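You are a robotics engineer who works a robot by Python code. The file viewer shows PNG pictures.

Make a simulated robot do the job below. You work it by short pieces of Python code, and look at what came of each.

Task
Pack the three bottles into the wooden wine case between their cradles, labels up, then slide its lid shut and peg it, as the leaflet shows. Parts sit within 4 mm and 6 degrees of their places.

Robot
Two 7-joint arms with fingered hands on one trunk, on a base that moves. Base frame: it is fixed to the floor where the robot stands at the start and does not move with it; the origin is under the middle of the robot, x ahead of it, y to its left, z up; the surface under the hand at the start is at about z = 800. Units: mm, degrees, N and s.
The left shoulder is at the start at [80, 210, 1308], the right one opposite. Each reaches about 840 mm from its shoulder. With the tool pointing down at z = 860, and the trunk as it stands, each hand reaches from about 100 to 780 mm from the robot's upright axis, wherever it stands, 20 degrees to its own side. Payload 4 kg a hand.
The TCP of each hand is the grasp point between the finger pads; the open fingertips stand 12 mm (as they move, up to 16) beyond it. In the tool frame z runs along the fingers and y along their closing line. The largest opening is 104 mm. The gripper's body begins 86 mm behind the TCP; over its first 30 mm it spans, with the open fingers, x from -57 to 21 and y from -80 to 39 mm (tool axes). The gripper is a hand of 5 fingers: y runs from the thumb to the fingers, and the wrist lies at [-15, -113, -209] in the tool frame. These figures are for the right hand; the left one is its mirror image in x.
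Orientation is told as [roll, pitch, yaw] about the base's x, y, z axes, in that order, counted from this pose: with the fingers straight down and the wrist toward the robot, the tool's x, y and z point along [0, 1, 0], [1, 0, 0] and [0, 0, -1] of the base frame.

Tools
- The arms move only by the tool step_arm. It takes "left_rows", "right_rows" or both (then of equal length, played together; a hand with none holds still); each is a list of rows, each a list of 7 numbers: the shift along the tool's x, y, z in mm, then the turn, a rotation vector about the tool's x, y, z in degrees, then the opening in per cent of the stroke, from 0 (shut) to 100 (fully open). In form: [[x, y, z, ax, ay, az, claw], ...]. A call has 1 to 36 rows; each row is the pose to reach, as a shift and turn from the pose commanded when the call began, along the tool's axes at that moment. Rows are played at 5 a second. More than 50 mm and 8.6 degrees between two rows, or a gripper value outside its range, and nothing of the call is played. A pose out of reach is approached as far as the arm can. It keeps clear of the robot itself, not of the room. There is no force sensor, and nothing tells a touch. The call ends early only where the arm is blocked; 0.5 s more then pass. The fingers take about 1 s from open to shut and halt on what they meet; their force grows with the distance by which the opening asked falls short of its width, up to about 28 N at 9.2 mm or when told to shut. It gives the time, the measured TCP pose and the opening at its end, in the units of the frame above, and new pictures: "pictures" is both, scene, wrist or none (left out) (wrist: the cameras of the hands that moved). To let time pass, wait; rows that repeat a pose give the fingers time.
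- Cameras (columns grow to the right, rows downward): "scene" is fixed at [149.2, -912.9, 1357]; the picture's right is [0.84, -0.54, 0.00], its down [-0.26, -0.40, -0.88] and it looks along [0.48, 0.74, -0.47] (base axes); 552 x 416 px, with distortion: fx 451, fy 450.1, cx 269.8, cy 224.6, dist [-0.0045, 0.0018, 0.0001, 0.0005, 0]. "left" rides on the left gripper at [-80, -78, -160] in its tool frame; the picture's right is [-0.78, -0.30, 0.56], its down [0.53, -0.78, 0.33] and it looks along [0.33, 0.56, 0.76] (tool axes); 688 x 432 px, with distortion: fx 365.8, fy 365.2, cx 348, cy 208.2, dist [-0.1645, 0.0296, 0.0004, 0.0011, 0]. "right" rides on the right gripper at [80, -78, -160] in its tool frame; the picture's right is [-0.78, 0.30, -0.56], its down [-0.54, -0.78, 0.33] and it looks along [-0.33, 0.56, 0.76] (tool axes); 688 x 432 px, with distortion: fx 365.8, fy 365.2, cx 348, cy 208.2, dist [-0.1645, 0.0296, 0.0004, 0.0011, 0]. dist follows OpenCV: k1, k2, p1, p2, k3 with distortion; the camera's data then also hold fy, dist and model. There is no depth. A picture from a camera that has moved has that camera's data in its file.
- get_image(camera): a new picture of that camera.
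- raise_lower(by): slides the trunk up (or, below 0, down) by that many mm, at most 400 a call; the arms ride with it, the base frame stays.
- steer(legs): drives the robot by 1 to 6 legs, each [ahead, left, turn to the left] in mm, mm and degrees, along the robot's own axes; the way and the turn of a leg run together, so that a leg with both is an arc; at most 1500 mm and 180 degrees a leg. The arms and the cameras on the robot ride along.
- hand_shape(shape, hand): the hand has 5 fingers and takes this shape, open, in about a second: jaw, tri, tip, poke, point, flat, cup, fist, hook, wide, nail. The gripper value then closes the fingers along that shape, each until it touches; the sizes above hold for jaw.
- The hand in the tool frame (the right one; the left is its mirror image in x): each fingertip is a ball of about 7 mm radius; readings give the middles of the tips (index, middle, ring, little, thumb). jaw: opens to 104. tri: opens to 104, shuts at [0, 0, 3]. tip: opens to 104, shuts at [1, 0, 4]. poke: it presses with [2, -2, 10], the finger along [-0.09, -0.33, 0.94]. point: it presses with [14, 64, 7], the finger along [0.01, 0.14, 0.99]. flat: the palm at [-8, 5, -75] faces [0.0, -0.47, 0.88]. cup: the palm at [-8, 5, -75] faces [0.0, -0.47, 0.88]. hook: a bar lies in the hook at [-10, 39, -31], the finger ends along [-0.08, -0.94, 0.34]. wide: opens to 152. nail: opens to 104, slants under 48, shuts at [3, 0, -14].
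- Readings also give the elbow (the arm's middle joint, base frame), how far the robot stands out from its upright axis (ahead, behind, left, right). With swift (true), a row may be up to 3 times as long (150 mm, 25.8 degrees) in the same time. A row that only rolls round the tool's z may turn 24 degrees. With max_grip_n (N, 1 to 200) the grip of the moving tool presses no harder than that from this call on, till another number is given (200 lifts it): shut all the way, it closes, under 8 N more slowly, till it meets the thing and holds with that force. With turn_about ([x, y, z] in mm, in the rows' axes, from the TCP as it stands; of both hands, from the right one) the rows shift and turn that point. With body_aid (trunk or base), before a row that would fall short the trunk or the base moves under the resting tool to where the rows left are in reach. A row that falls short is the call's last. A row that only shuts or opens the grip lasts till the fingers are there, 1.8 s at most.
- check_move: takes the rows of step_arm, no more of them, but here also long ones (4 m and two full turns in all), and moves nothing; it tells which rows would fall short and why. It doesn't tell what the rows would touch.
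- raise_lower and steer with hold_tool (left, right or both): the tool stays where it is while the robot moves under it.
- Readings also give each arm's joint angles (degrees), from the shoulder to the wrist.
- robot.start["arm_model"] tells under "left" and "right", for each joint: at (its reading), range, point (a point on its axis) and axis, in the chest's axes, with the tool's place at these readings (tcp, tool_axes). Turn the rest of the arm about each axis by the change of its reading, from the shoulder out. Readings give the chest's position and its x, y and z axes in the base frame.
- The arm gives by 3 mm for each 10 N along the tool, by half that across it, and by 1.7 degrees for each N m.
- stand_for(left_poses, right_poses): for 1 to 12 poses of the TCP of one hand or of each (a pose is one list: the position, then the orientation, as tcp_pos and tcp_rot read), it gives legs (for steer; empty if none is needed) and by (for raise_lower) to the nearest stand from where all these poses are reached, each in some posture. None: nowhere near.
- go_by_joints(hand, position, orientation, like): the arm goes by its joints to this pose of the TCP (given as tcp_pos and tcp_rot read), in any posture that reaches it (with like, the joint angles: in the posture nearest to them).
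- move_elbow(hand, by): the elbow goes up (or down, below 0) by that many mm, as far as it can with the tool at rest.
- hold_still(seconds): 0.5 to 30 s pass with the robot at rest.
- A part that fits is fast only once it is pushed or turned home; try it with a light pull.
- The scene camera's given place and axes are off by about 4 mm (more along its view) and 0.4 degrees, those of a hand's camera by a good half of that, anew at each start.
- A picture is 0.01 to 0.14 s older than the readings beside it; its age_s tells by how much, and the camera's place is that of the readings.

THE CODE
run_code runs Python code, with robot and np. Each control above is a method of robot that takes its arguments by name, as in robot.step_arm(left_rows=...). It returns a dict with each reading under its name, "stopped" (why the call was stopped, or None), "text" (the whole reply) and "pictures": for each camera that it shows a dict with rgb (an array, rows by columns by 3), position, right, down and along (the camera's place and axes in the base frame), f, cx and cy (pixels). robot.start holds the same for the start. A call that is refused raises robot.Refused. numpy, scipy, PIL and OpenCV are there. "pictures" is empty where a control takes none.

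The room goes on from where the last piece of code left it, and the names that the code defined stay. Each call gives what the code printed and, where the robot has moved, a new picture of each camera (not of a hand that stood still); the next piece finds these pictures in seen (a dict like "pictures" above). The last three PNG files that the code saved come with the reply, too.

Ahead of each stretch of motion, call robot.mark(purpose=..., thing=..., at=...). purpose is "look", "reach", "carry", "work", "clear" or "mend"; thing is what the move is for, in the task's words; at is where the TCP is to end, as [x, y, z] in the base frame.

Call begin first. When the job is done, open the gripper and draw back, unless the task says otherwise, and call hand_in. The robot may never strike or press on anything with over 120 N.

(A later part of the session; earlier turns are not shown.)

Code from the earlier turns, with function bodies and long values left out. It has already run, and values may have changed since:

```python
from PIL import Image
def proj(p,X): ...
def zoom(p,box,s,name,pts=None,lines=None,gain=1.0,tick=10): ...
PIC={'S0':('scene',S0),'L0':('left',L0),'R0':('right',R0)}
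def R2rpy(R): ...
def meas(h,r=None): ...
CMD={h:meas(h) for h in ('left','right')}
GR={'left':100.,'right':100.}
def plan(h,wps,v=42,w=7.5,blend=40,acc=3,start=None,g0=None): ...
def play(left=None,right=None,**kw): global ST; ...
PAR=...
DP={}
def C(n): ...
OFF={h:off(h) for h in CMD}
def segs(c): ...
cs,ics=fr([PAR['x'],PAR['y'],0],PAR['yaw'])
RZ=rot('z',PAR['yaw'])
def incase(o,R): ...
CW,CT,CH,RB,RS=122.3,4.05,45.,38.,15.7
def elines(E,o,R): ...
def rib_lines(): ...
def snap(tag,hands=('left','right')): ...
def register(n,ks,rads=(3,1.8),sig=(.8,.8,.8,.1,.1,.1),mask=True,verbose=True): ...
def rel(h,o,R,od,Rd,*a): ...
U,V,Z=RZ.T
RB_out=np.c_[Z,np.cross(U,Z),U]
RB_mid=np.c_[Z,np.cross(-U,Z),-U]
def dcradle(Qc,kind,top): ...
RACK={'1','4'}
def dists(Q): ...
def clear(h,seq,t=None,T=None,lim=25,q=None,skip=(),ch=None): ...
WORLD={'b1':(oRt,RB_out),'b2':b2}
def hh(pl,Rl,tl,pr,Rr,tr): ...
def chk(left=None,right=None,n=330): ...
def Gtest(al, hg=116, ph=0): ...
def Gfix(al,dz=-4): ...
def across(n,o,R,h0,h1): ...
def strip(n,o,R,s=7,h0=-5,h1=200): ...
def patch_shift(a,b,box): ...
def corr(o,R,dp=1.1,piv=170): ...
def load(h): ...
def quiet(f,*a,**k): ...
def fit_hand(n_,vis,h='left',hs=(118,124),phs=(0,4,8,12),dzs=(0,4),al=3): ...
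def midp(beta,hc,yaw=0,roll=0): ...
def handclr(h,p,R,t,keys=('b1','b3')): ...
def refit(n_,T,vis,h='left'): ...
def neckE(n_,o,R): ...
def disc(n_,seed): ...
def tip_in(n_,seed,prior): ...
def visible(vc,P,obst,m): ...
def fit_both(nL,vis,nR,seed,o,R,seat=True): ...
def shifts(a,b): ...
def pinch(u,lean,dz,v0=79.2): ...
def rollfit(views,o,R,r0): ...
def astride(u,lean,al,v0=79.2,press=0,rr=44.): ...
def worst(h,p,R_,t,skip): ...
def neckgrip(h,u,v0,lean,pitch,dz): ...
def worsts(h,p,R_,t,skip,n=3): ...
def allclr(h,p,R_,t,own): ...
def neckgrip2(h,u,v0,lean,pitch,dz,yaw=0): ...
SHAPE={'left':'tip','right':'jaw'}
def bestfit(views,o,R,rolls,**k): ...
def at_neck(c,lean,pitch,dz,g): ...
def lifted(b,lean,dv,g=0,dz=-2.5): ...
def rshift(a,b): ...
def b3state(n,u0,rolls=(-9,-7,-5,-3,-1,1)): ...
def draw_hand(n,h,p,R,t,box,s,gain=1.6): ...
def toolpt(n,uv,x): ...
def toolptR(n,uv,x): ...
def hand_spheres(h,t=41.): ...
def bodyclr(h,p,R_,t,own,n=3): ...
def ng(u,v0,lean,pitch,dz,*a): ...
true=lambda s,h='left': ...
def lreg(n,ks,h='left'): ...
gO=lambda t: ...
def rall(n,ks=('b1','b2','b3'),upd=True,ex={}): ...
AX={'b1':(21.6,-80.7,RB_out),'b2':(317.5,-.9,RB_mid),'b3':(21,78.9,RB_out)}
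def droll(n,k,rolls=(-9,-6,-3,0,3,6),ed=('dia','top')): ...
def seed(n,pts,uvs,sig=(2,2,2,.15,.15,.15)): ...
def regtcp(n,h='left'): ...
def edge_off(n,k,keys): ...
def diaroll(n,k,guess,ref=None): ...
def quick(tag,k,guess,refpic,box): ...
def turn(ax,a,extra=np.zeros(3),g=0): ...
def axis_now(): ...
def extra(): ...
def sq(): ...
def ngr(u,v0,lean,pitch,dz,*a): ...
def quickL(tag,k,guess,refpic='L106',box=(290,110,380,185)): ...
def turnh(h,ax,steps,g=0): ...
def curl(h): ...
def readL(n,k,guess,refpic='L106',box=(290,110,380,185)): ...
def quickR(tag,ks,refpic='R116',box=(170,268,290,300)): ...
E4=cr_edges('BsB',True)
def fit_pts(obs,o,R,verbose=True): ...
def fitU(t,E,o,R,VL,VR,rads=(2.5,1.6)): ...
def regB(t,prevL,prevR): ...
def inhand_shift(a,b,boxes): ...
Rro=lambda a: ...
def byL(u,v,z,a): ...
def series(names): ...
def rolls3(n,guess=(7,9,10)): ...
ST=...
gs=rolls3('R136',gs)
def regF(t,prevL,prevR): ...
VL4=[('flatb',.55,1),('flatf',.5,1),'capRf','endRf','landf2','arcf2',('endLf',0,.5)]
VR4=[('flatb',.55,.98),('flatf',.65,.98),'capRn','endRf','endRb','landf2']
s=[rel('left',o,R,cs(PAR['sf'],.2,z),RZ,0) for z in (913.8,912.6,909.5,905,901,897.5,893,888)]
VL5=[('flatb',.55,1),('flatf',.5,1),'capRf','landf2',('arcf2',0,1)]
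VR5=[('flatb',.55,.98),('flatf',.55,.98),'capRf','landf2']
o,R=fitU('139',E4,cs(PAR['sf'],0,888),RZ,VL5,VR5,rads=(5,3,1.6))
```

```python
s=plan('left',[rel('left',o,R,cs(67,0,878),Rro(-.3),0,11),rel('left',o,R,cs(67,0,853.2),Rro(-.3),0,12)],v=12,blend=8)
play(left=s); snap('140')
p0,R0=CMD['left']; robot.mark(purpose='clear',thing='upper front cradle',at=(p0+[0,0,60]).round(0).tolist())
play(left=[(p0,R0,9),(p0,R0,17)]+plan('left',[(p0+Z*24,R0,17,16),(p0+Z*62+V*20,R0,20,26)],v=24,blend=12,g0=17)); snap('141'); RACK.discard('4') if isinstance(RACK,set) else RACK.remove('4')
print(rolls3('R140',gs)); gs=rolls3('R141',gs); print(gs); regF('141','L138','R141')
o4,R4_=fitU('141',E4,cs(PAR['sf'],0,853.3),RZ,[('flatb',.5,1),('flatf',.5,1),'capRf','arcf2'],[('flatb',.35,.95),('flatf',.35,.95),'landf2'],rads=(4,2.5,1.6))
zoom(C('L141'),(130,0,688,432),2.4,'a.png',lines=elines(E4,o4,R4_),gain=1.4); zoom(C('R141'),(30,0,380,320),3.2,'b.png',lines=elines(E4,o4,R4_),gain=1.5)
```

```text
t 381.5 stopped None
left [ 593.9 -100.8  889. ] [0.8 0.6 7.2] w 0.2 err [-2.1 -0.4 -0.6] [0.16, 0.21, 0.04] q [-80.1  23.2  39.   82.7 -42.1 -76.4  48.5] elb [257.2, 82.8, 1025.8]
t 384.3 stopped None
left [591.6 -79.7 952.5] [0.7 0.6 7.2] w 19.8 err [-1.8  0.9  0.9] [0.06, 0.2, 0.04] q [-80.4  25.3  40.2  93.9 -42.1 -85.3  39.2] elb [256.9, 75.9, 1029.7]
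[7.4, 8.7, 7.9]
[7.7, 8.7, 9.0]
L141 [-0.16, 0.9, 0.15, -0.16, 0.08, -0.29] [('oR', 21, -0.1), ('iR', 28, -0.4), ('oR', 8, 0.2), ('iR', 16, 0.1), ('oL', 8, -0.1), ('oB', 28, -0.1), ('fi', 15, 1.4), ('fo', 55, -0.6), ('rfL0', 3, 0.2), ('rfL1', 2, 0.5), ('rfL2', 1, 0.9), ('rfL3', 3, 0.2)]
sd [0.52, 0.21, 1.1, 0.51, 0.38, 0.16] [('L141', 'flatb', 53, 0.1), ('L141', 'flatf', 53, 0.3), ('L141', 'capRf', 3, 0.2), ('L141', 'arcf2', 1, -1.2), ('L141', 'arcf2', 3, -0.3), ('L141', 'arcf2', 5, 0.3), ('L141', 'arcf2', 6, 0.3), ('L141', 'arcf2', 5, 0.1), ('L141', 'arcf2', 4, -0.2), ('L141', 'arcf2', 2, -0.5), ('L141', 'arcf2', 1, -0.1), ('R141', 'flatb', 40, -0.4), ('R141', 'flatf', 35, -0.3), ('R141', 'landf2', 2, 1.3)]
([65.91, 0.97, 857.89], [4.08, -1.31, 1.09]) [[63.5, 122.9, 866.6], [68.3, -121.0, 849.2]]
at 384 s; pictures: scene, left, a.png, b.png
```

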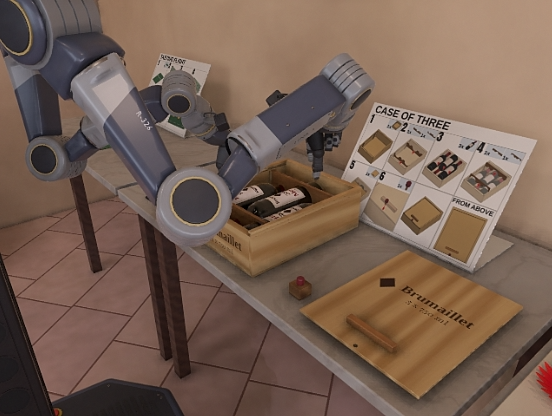

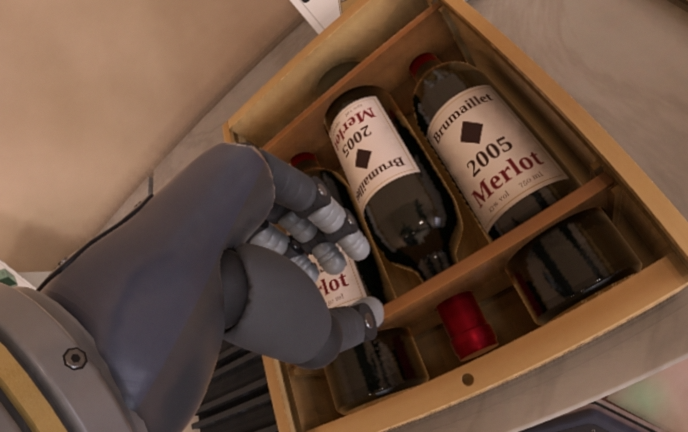

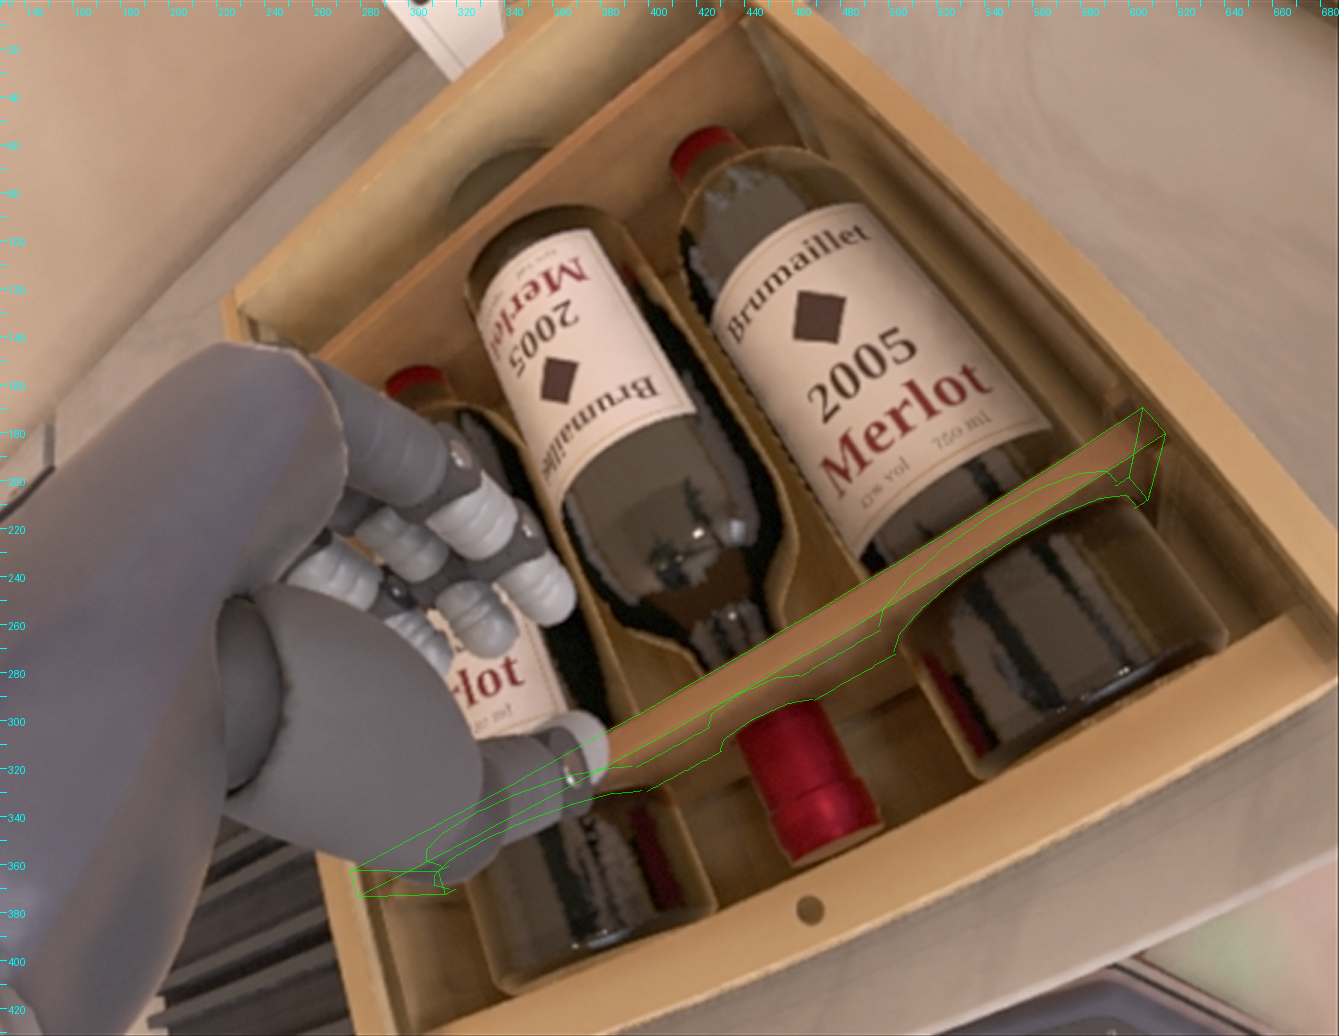

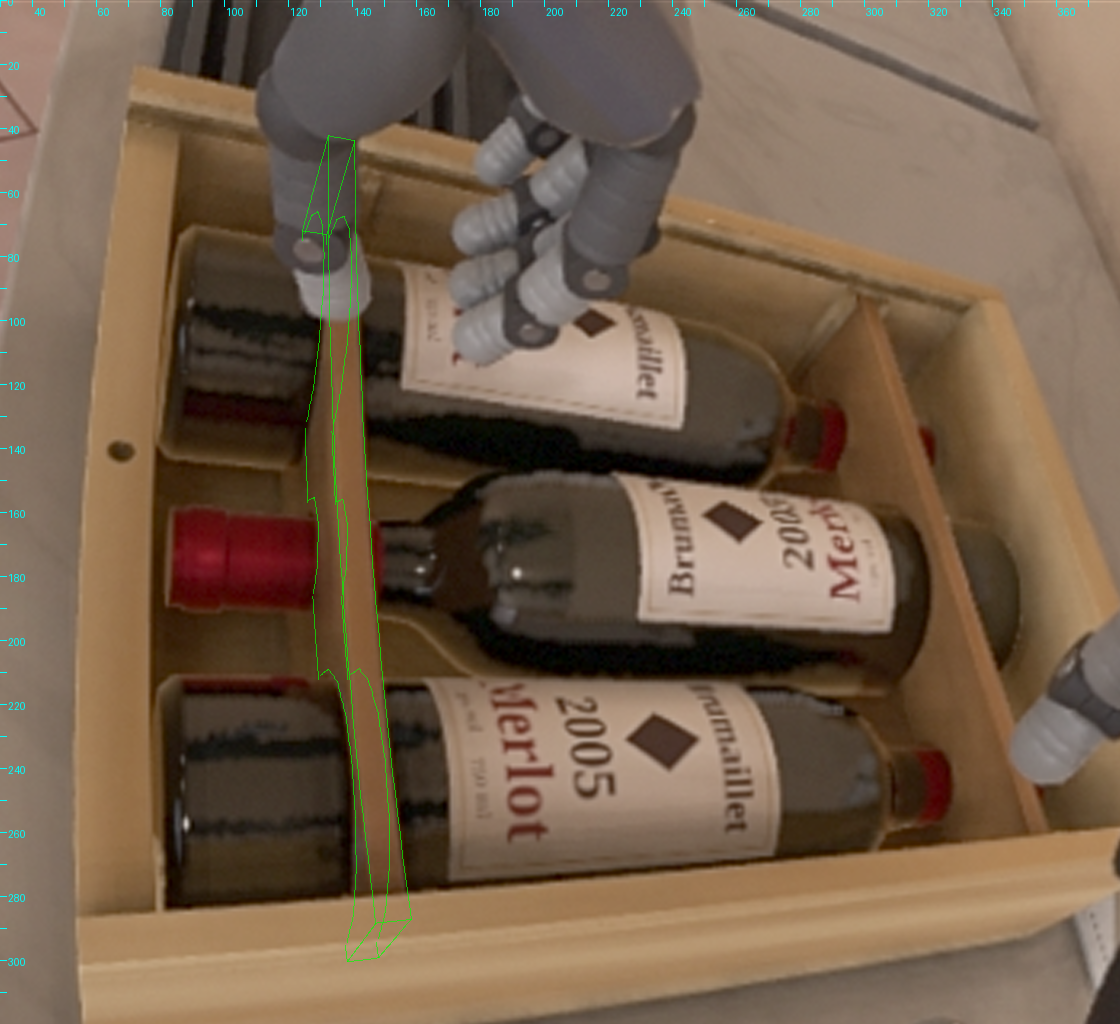

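```python
dists0=dists
def dists(Q):
    D_=dists0(Q); Qc=ics(Q); Qm=Qc.copy(); Qm[:,2]=2*853.3-Qm[:,2]
    D_['upF']=dcradle(Qm-[PAR['sf'],0,0],'BsB',853.3); D_['upB']=dcradle(Qm-[PAR['sb'],0,0],'sBs',853.3); return D_
SHAPE['left']='tip'; WORLD['b1']=(cs(22.3,-79.4,851.3),RB_out); WORLD['b3']=(cs(23,80.2,851.3),RB_out); WORLD['b2']=(cs(316.7,.4,851.3),RB_mid)
for u,pt in ((246,18),(250,20)):
    for l_,t in ((-5,47),(5,39),(5,47)):
        p,R_=neckgrip('left',u,0,l_,pt,-11); print('b2',u,pt,l_,t,bodyclr('left',p,R_,t,'b2',4))
for u,pt in ((87,0),(86,-5),(89,3)):
    for l_,v0,dz,t in ((21.5,80,-13,42.3),(30,79,-12.5,39),(32,79,-12.5,39),(32,79.5,-14,42.3)):
        p,R_=neckgrip('left',u,v0,l_,pt,dz); print('b3',u,pt,l_,t,bodyclr('left',p,R_,t,'b3',5))
for u,pt in ((88,0),(88,-5),(91,-2)):
    for l_,v0,dz,t in ((-28,-80.2,-12.5,42.3),(-19,-80.7,-12.5,39),(-19,-80,-14,42)):
        p,R_=neckgrip('left',u,v0,l_,pt,dz); print('b1',u,pt,l_,t,bodyclr('left',p,R_,t,'b1',5))
SHAPE['left']='jaw'
```

```text
b2 246 18 -5 47 b3 1.8@-48,-19 b2 2.9@-1,-37 b1 7.7@47,3 upB 8.6@-1,-43
b2 246 18 5 39 b2 -1.5@38,-10 upB 6.2@26,-43 b1 8.9@38,-10 b3 11.7@-41,-8
b2 246 18 5 47 b2 3.0@-1,-37 b1 4.5@45,-5 upB 6.2@26,-43 b3 7.3@-47,-3
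b2 250 20 -5 47 b2 2.8@-1,-37 b3 3.9@-48,-19 upB 7.4@-1,-43 b1 10.5@47,3
b2 250 20 5 39 b2 -1.5@38,-10 upB 4.8@26,-43 b1 10.9@38,-15 crB 11.5@39,3
b2 250 20 5 47 b2 2.9@-1,-37 upB 4.8@26,-43 b1 6.9@44,-10 b3 9.9@-47,-3
b3 87 0 21.5 42.3 wallL 0.1@-42,2 upF 0.1@35,-51 rib 1.1@-44,-14 b3 2.0@40,-10 crF 7.7@41,-5
b3 87 0 30 39 upF -1.3@32,-62 b3 0.5@38,-10 b2 1.1@26,-43 rib 5.9@-39,2 crF 6.5@38,-15
b3 87 0 32 39 upF -1.5@32,-62 b2 -0.7@26,-43 b3 0.5@38,-10 crF 6.3@38,-15 rib 6.7@-39,2
b3 87 0 32 42.3 upF -1.5@32,-62 b2 0.0@26,-43 b3 3.0@40,-10 rib 4.8@-42,2 crF 6.3@40,-15
b3 86 -5 21.5 42.3 wallL 0.1@-42,2 rib 0.6@-42,2 b3 2.0@40,-10 upF 3.6@35,-51 crF 7.2@41,-5
b3 86 -5 30 39 b2 -0.7@26,-43 b3 0.5@38,-10 upF 3.1@32,-62 rib 5.1@-39,2 crF 6.9@38,-15
b3 86 -5 32 39 b2 -2.6@26,-43 b3 0.5@38,-10 upF 3.0@32,-62 rib 5.9@-39,2 crF 6.7@38,-15
b3 86 -5 32 42.3 b2 -1.9@26,-43 b3 3.0@40,-10 upF 3.0@32,-62 rib 4.0@-42,2 wallL 6.3@-42,2
b3 89 3 21.5 42.3 upF -0.5@35,-51 wallL 0.1@-42,2 b3 1.9@40,-10 rib 1.9@-45,-19 b2 7.8@40,-15
b3 89 3 30 39 upF -2.6@32,-62 b3 0.4@38,-10 b2 1.7@26,-43 rib 7.4@-39,2 crF 7.7@38,-15
b3 89 3 32 39 upF -2.8@32,-62 b2 -0.2@26,-43 b3 0.4@38,-10 crF 7.3@38,-21 rib 8.1@-39,2
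b3 89 3 32 42.3 upF -2.8@32,-62 b2 0.6@26,-43 b3 2.9@40,-10 wallL 6.3@-42,2 rib 6.5@-42,2
b1 88 0 -28 42.3 upF -1.9@-34,-63 b2 -0.2@-44,-26 b1 2.0@40,-10 wallR 2.6@42,3 rib 3.7@42,3
b1 88 0 -19 39 b1 0.1@38,-10 upF 1.0@-37,-53 wallR 1.3@39,3 rib 3.2@38,-1 b2 5.9@-43,-19
b1 88 0 -19 42 wallR -0.4@42,3 upF 1.2@-38,-53 b1 2.5@40,-10 rib 2.7@41,-1 b2 4.4@-45,-19
b1 88 -5 -28 42.3 b2 -1.5@-44,-26 b1 1.9@40,-10 wallR 2.6@42,3 rib 3.4@42,3 upF 3.5@-34,-63
b1 88 -5 -19 39 b1 0.1@38,-10 wallR 1.3@39,3 rib 3.0@39,3 b2 4.8@-43,-19 upF 5.5@-37,-53
b1 88 -5 -19 42 wallR -0.4@42,3 b1 2.4@40,-10 rib 2.6@42,3 b2 3.2@-45,-19 upF 5.7@-38,-53
b1 91 -2 -28 42.3 b2 -2.4@-44,-26 b1 1.9@40,-10 wallR 2.6@42,3 upF 3.2@-34,-63 rib 6.4@42,3
b1 91 -2 -19 39 b1 0.1@38,-10 wallR 1.3@39,3 b2 3.5@-43,-19 upF 5.7@-35,-58 rib 6.0@38,-1
b1 91 -2 -19 42 wallR -0.4@42,3 b2 1.9@-45,-19 b1 2.4@40,-10 rib 5.6@41,-1 upF 5.9@-38,-53
at 384 s; pictures: none, as the robot has not moved
```

```python
SHAPE['left']='tip'
I=Image.new('RGB',(1500,1300))
for i,(u,v0,l_,pt,dz) in enumerate(((87.5,80,22,-2.5,-12.5),(87.5,79,30,-2.5,-12.5),(88.5,-80.5,-19,-2.5,-12.5),(248,0,5,19,-11))):
    p,R_=neckgrip('left',u,v0,l_,pt,dz); I.paste(draw_hand('R141','left',p,R_,39,(110,60,360,276),3),(750*(i%2),650*(i//2)))
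I.save('a.png'); SHAPE['left']='jaw'
```

```text
at 384 s; pictures: a.png
```

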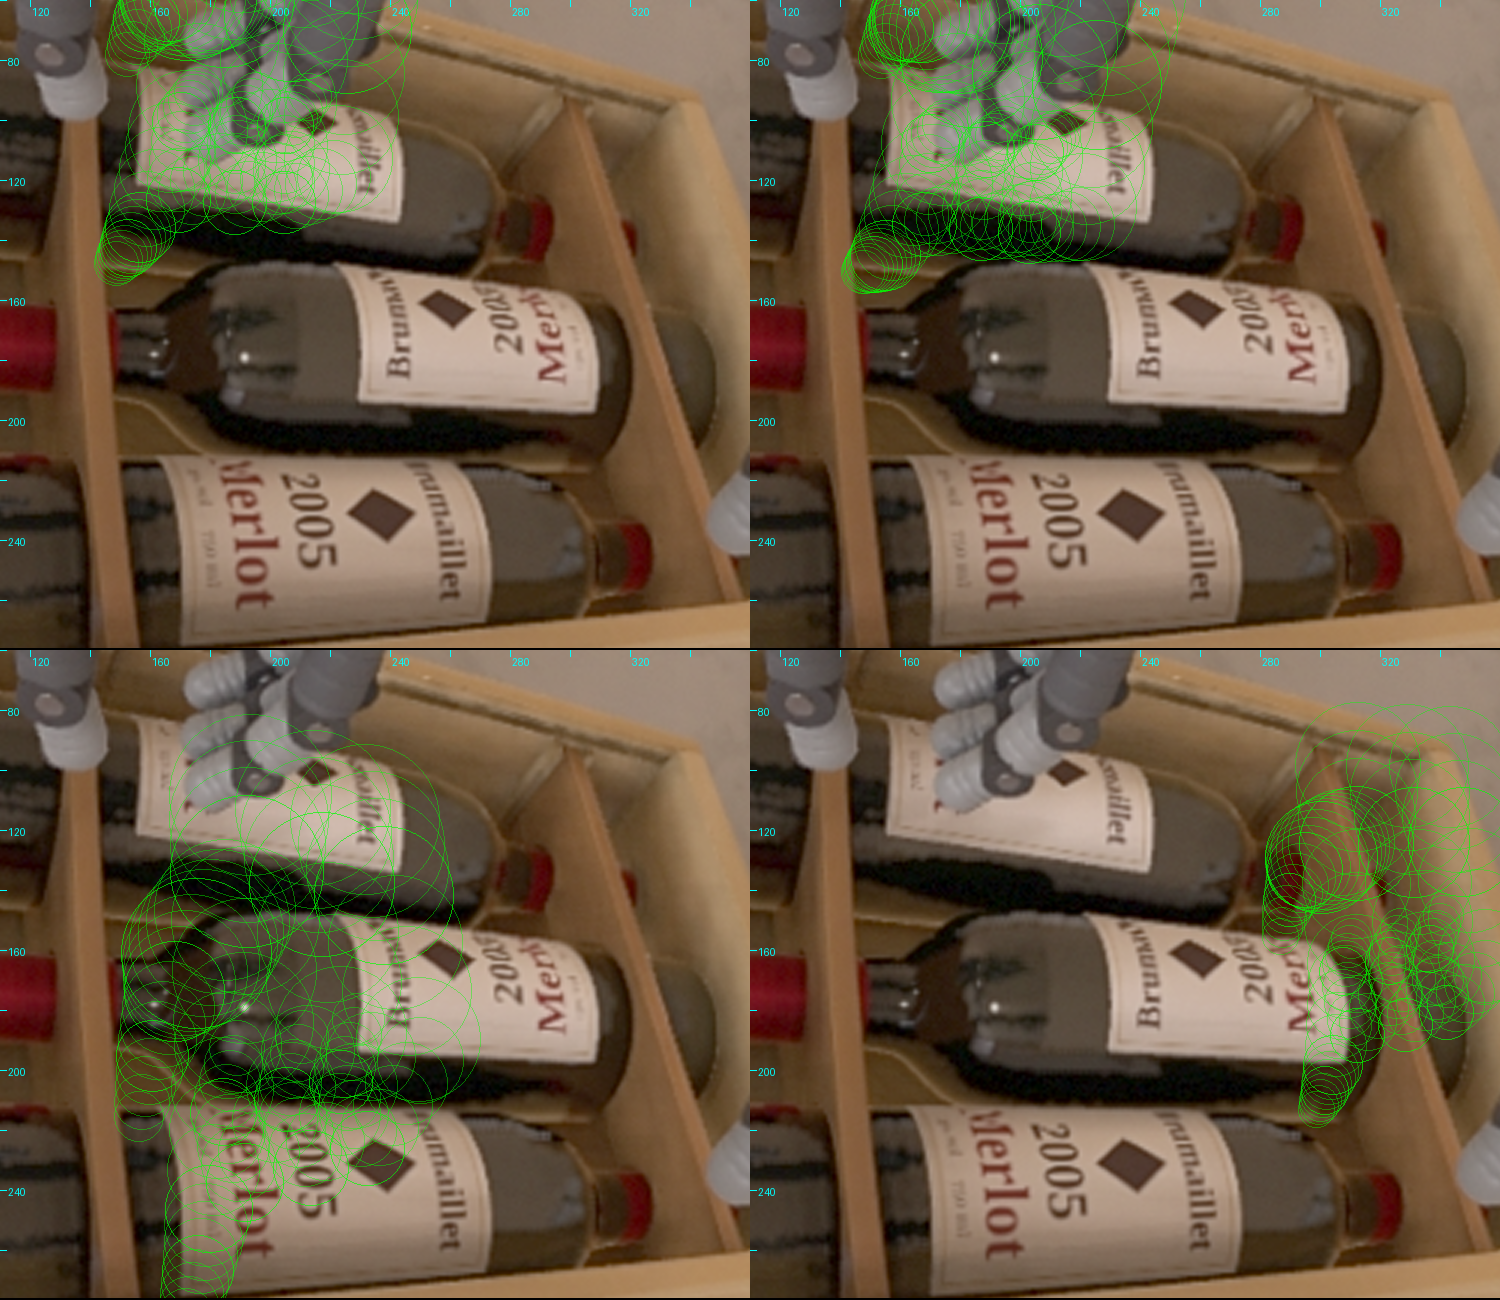

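```python
import inspect
snap('142',('left','right','scene'))
from PIL import Image
for n in ('L142','R142','S142'):
    im=Image.fromarray(PIC[n][1]['rgb']); im=im.resize((im.width*2,im.height*2),Image.LANCZOS); im.save(n+'.png')
print(rolls3('R142'))
print(ST['text'][:1500])
```

```text
[7.7, 8.7, 8.9]
time: 384.3
left_tcp_pos: [591.6, -79.7, 952.5]
left_tcp_rot: [0.7, 0.6, 7.2]
left_width: 19.8
left_shape: jaw
left_fingertips: [[-6.1, 17.3, 3.5], [11.2, 17.2, 4.6], [27.9, 18.9, -0.7], [42.9, 20.6, -11.8], [0.2, -18.2, 3.2]]
left_joint angles: [-80.4, 25.3, 40.2, 93.9, -42.1, -85.3, 39.2]
left_elbow: [256.9, 75.9, 1029.7]
right_tcp_pos: [678.8, -253.9, 1031.1]
right_tcp_rot: [0.0, -10.2, 61.9]
right_width: 47.0
right_shape: tip
right_fingertips: [[0.6, 29.7, 4.0], [-8.4, -3.4, -47.4], [-25.7, -6.5, -55.8], [-35.5, -7.7, -61.2], [-0.4, -32.0, 3.1]]
right_joint angles: [58.7, 47.2, -55.8, 85.9, 79.6, -83.6, -53.1]
right_elbow: [345.5, -422.0, 1094.5]
left joints allow a turn about the tool's z of: [240.0, -140.0]
trunk travel left (down, up): [-683.0, 157.0]
robot x, y, heading: [169.7, -20.3, -0.1]
stands out: [566.0, 270.0, 287.0, 466.0]
chest position: [172.7, -21.5, 1308.0]
chest axes: [[1.0, -0.0032, -0.0021], [0.0032, 1.0, 0.0014], [0.0021, -0.0014, 1.0]]
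at 384 s; pictures: L142.png, R142.png, S142.png
```

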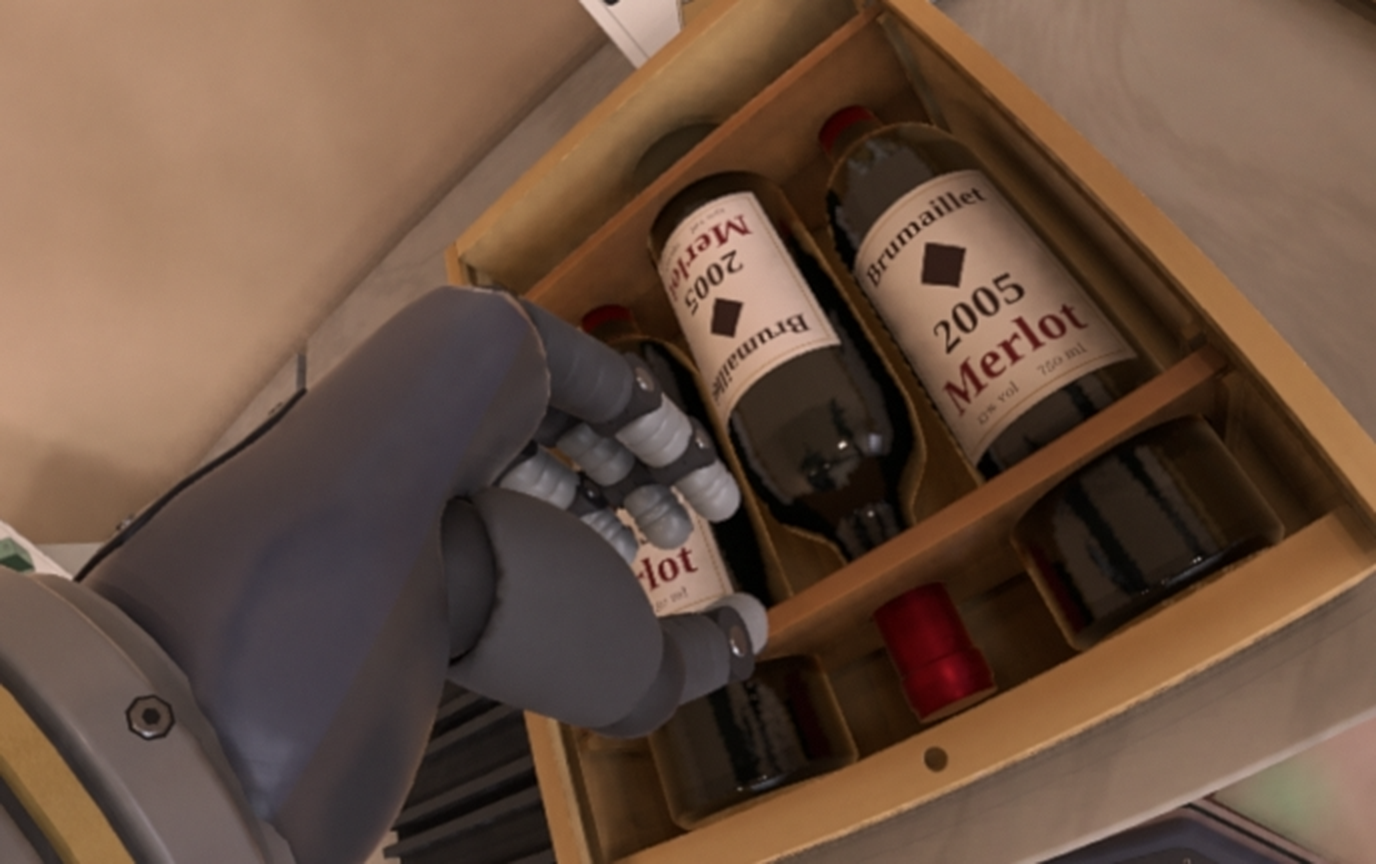

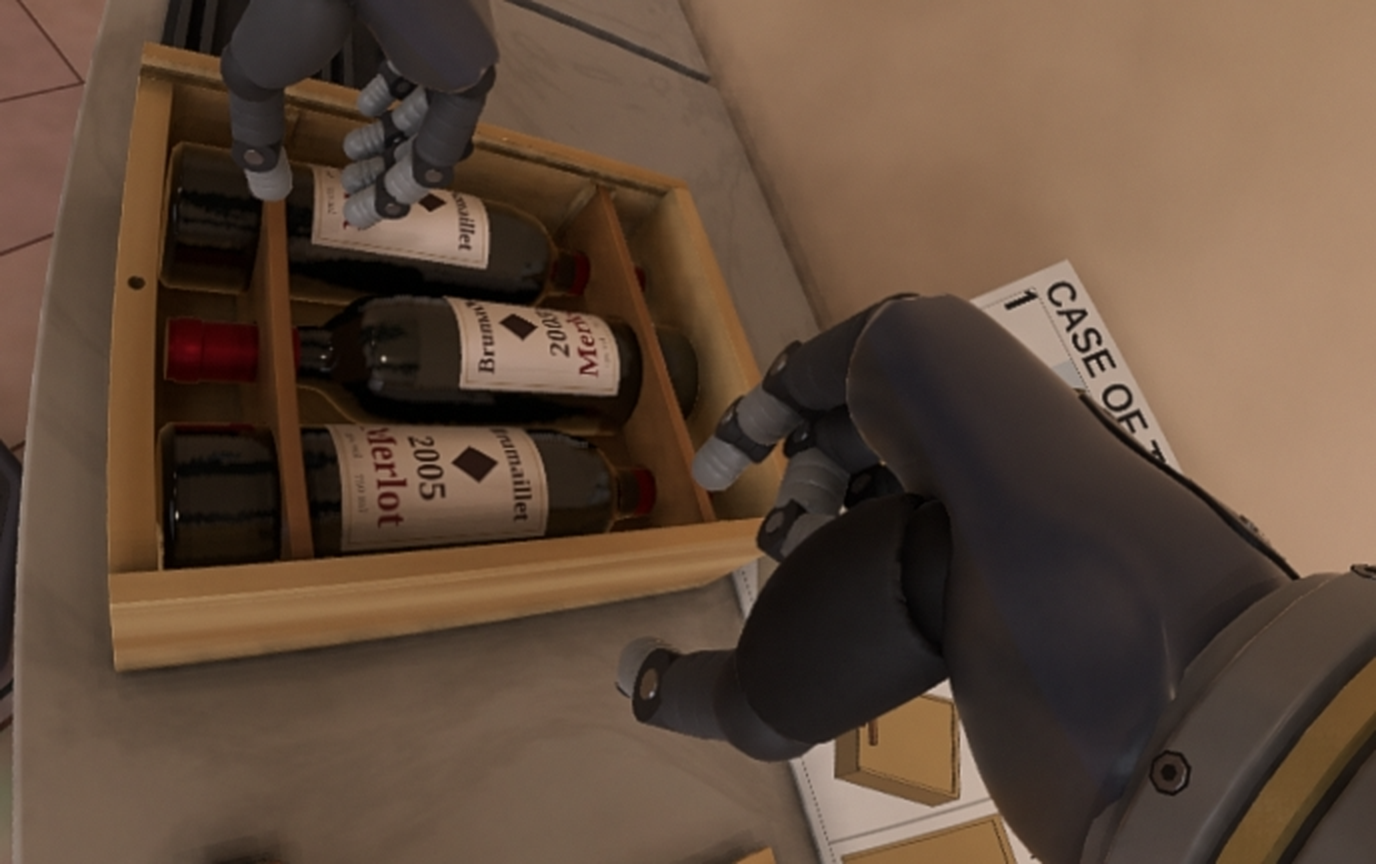

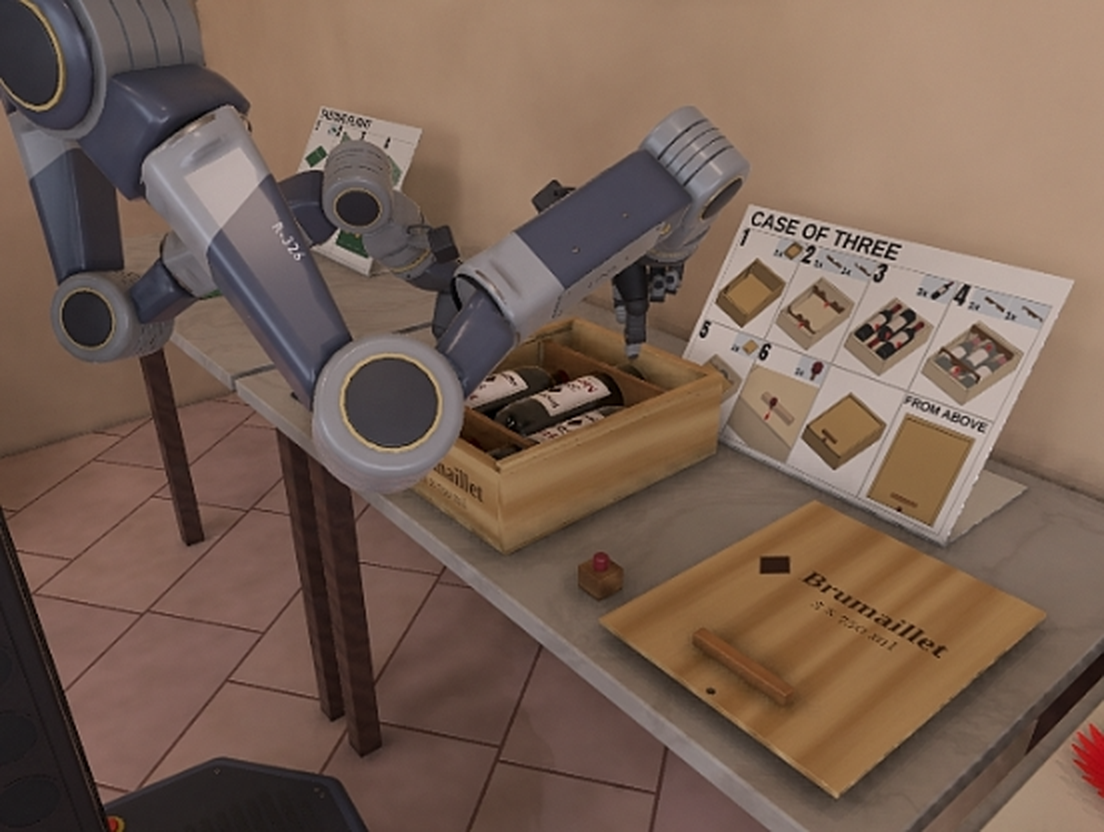

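```python
print(OFF, SHAPE, AX, PAR)
SHAPE['left']='tip'
for nm,u,v0,lean,pitch,dz,g in (('b3',87.5,80,22,-2.5,-12.5,66.5),('b3',87.5,80,30,-2.5,-12.5,66.5),('b1',88.5,-80.2,-27,-2.5,-12.5,66.5),('b1',88.5,-80.2,-19,-2.5,-12.5,66.5),('b2',248,0,-5,19,-11,77),('b2',248,0,5,19,-11,77)):
    p,R=neckgrip('left',u,v0,lean,pitch,dz)
    print(nm,lean,ics(p).round(1),np.round(R2rpy(R),1),bodyclr('left',p,R,7.5+g*.52,nm,4))
```

```text
{'left': (array([-2.2,  0. ,  1. ]), array([[ 1.,  0.,  0.],
       [-0.,  1., -0.],
       [-0.,  0.,  1.]])), 'right': (array([-3.7,  0.3,  1. ]), array([[ 1.,  0.,  0.],
       [-0.,  1.,  0.],
       [-0., -0.,  1.]]))} {'left': 'jaw', 'right': 'tip'} {'b1': (21.6, -80.7, array([[ 0. ,  0.1,  1. ],
       [ 0. , -1. ,  0.1],
       [ 1. ,  0. ,  0. ]])), 'b2': (317.5, -0.9, array([[ 0. , -0.1, -1. ],
       [ 0. ,  1. , -0.1],
       [ 1. ,  0. , -0. ]])), 'b3': (21, 78.9, array([[ 0. ,  0.1,  1. ],
       [ 0. , -1. ,  0.1],
       [ 1. ,  0. ,  0. ]]))} {'x': np.float64(523.2252306042619), 'y': np.float64(-103.42270214744997), 'yaw': np.float64(7.45454198568624), 'W': np.float64(132.96316054129713), 'L': np.float64(340.6632199001396), 'top': np.float64(911.5745501163293), 'z0': np.float64(803.8406331674254), 'ft': np.float64(898.3886498264894), 'wi': np.float64(123.0420313772808), 'ub': 326.0, 'uf': np.float64(15.741688879279451), 'uh': np.float64(7.861821980299135), 'ct': np.float64(852.4613379744865), 'cw': np.float64(121.88219192177428), 'th': np.float64(4.19553680512611), 'u1': np.float64(531.917640081573), 'u2': np.float64(581.5689282162949), 'u3': np.float64(631.2698434880298), 'u4': np.float64(680.6037874140779), 'v1': np.float64(121.26585988580075), 'v2': np.float64(121.44436668929984), 'v3': np.float64(121.59948759212853), 'v4': np.float64(121.62139669213889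), 'a1': np.float64(6.14298857486908), 'a2': np.float64(6.201580633700564), 'a3': np.float64(6.143910406823853), 'a4': np.float64(5.875665990493914), 'rb': 38.0, 'rs': 15.5, 'sf': np.float64(66.7428123368812), 'sb': np.float64(273.77693539487547), 'g': np.float64(4.4311333191882), 'rw': np.float64(6.634555555122464), 'vr': np.float64(117.70045429138108)}
b3 22 [ 87.5  75.3 862.9] [ -2.5  22.  -82.5] wallL 0.3@-42,2 b3 1.5@40,-10 rib 2.1@-42,-3 upF 2.9@35,-51
b3 30 [ 87.5  73.8 862.1] [ -2.5  30.  -82.5] b2 0.4@26,-43 b3 1.5@40,-10 upF 1.8@32,-62 rib 3.8@-42,2
b1 -27 [ 88.5 -74.5 862.4] [ -2.5 -27.  -82.5] b2 -0.4@-44,-26 upF 1.5@-34,-63 b1 1.8@40,-10 wallR 2.3@42,3
b1 -19 [ 88.5 -76.1 863.1] [ -2.5 -19.  -82.5] wallR -1.2@42,3 b1 1.9@40,-10 rib 3.0@41,-1 b2 3.3@-45,-19
b2 -5 [248.    1.  862.3] [ 19.   -5.  -82.5] b3 2.6@-48,-19 b2 2.9@-1,-37 upB 8.0@-1,-43 b1 8.7@47,3
b2 5 [248.   -1.  862.3] [ 19.    5.  -82.5] b2 3.0@-1,-37 b1 5.3@45,-5 upB 5.4@26,-43 b3 8.4@-47,-3
at 384 s; pictures: none, as the robot has not moved
```

```python
p,R=neckgrip('left',87.5,80,22,-2.5,-60)
robot.mark(purpose='mend',thing='left bottle (label up)',at=list(map(float,p)))
OFF['left']=(RZ@np.array([-3.4,0.4,0.6]),np.eye(3))
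GR_=GR['left']; GR['left']=100
s=plan('left',[ng(87.5,80,20,-2.5,-105,70,40),ng(87.5,80,22,-2.5,-60,67,20)],blend=25)
q=np.array(ST['left_joint angles'],float)
q=clear('left',true(s),q=q); print(np.round(q))
print(min(hh(p_,R_,7.5+g*.52,*CMD['right'],31)[0] for p_,R_,g in s))
chk(left=s)
GR['left']=GR_
```

```text
16 rows; closest: {('hand', 'upF'): (8.2, 15), ('hand', 'wallL'): (19.4, 15), ('hand', 'b2'): (15.2, 15)}
[ -49.   35.   34.   75.   -4. -100.  -63.]
107.1
16 rows: every row is in reach left
at 384 s; pictures: scene
```

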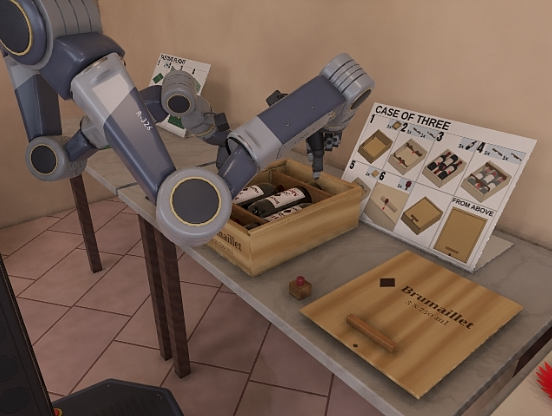

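```python
ST=robot.hand_shape(shape='tip',hand='left'); SHAPE['left']='tip'; GR['left']=100
r=play(left=s,max_grip_n=200)
snap('143')
def big(n,k=2,name=None):
    im=Image.fromarray(PIC[n][1]['rgb']); im=im.resize((im.width*k,im.height*k),Image.LANCZOS); im.save(name or n+'.png')
big('L143'); big('R143')
p,R=meas('left'); print(ics(p).round(1), ics(neckgrip('left',87.5,80,22,-2.5,-60)[0]).round(1), ST['left_fingertips'])
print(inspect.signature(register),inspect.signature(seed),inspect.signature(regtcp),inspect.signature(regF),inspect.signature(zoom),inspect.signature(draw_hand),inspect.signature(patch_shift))
```

```text
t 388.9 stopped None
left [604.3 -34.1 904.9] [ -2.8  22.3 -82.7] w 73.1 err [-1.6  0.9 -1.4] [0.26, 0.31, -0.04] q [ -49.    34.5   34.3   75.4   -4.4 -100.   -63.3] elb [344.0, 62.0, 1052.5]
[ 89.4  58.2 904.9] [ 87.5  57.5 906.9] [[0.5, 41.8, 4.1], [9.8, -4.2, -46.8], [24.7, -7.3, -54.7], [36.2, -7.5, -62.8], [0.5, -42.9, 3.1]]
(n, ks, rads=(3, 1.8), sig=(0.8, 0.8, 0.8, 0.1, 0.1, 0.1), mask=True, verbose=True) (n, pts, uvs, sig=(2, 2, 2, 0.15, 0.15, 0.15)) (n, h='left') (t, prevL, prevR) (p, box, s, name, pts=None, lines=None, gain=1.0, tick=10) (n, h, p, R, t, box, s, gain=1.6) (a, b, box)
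at 389 s; pictures: scene, left, L143.png, R143.png
```

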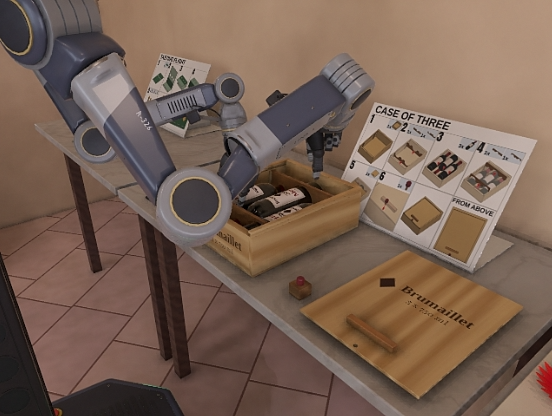

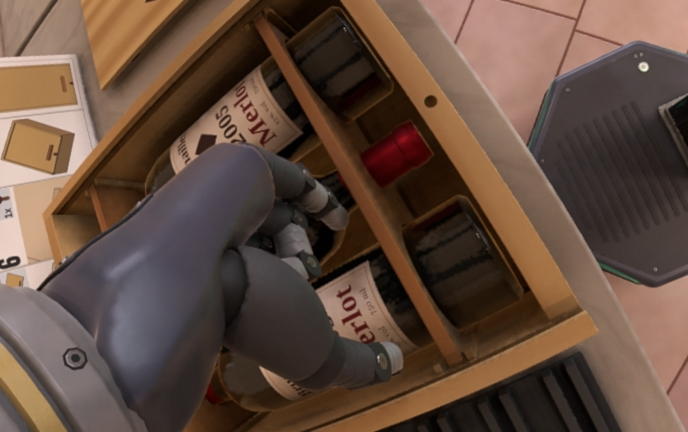

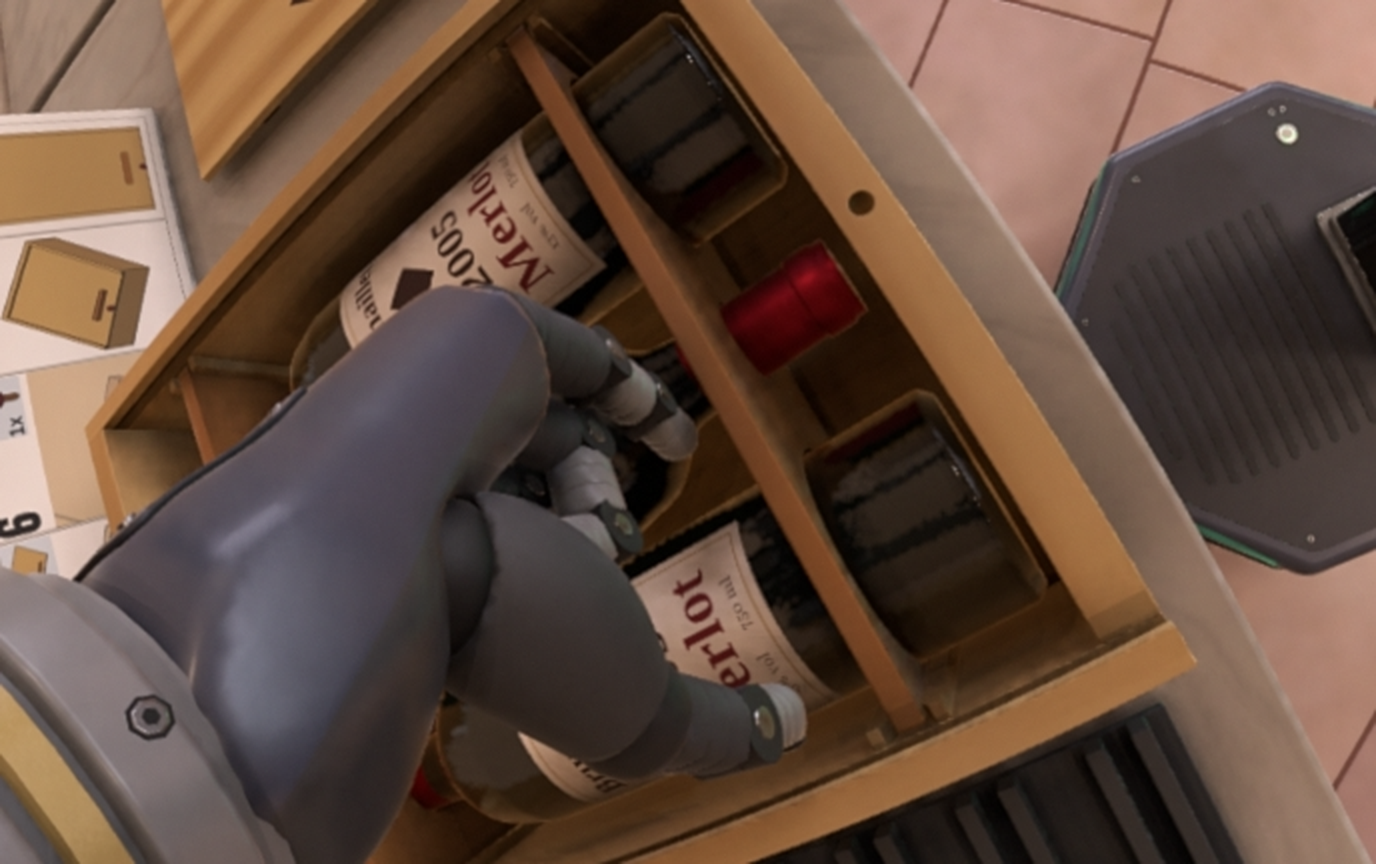

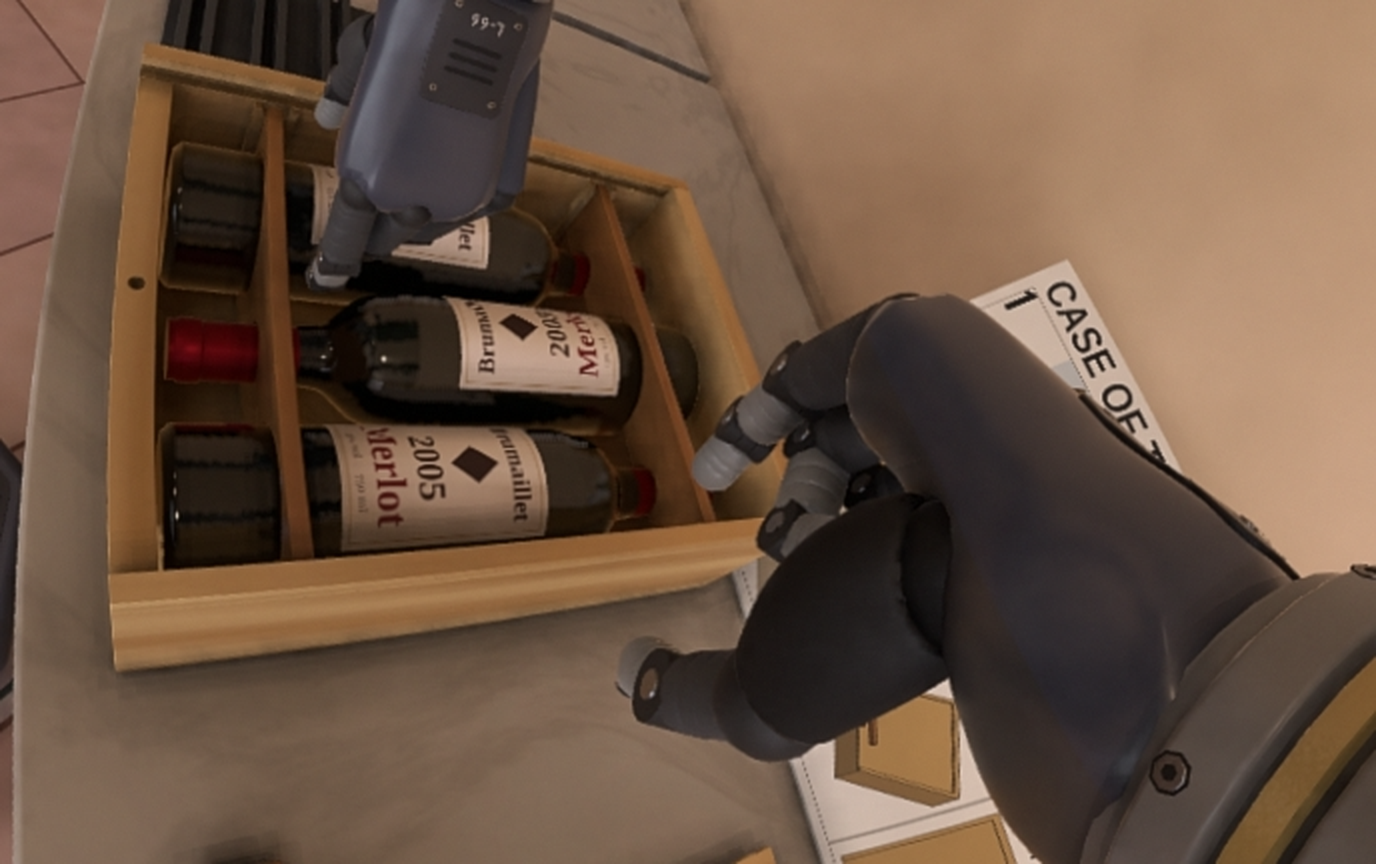

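```python
print(list(segs(PAR).keys()) if callable(segs) else segs.keys())
```

```text
['oL', 'oR', 'oB', 'iL', 'iR', 'iB', 'fo', 'fi', 'bF', 'bL', 'bR', 'vFL', 'vFR', 'vBL', 'vBR', 'hole', 'c1b0', 'c1f0', 'c1L', 'c1R', 'c2b0', 'c2f0', 'c2b1', 'c2f1', 'c2L', 'c2R', 'c3b0', 'c3f0', 'c3b1', 'c3f1', 'c3b2', 'c3f2', 'c3b3', 'c3f3', 'c3L', 'c3R', 'c4b0', 'c4f0', 'c4L', 'c4R', 'rfL0', 'rfL1', 'rfL2', 'rfL3', 'rfR0', 'rfR1', 'rfR2', 'rfR3', 'rbL0', 'rbL1', 'rbL2', 'rbL3', 'rbR0', 'rbR1', 'rbR2', 'rbR3']
at 389 s; pictures: none, as the robot has not moved
```

```python
n='L143'
seed(n,[cs(7.86,0,898.4),cs(0,133,911.6),cs(340.7,-133,911.6)],[(430.3,101),(598.3,330.3),(43,215)])
register(n,[('oL',0.01,.45),('iL',0.02,.4),('oR',.35,.98),'fo','fi'],rads=(3,2,1.6),mask=False,sig=(1.5,1.5,1.5,.15,.15,.15))
p,R=regtcp(n); print(ics(p).round(1),np.round(R2rpy(R),1), 'off',(RZ.T@(p-CMD['left'][0])).round(1))
# cross-check: tips in right picture
DP['R143']=DP['R142'].copy()
register('R143',[('oL',0,.25),('oR',0,.8),('iR',0.02,.8),'fo','fi'],rads=(3,1.8),mask=False)
F=np.array(ST['left_fingertips'],float); tips=F[[0,4]]@R.T+p; print(ics(tips).round(1))
zoom(PIC['R143'][1],(130,20,270,160),7,'z.png',pts=None)
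print(proj(C('R143'),tips).round(1))
```

```text
L143 seed [ 2.6 -0.4 -2.  -0.1  0.1 -0.2]
L143 [8.29, 1.83, 0.5, -0.27, 1.16, 0.24] [('oL', 31, 1.1), ('iL', 34, -1.2), ('oR', 50, 0.1), ('fo', 50, -0.1), ('fi', 54, 0.2)]
[ 88.2  59.5 901.7] [ -1.9  21.1 -82.4] off [-2.7  2.4 -4.6]
R143 [-0.65, -0.02, 1.22, 0.14, -0.04, -0.01] [('oL', 22, 0.1), ('oR', 60, 0.0), ('iR', 60, -0.0), ('fo', 59, -0.1), ('fi', 52, 0.1)]
[[ 88.6  22.  882.8]
 [ 88.4 100.6 914.3]]
[[159.9 140.8]
 [163.8  59.5]]
at 389 s; pictures: z.png
```

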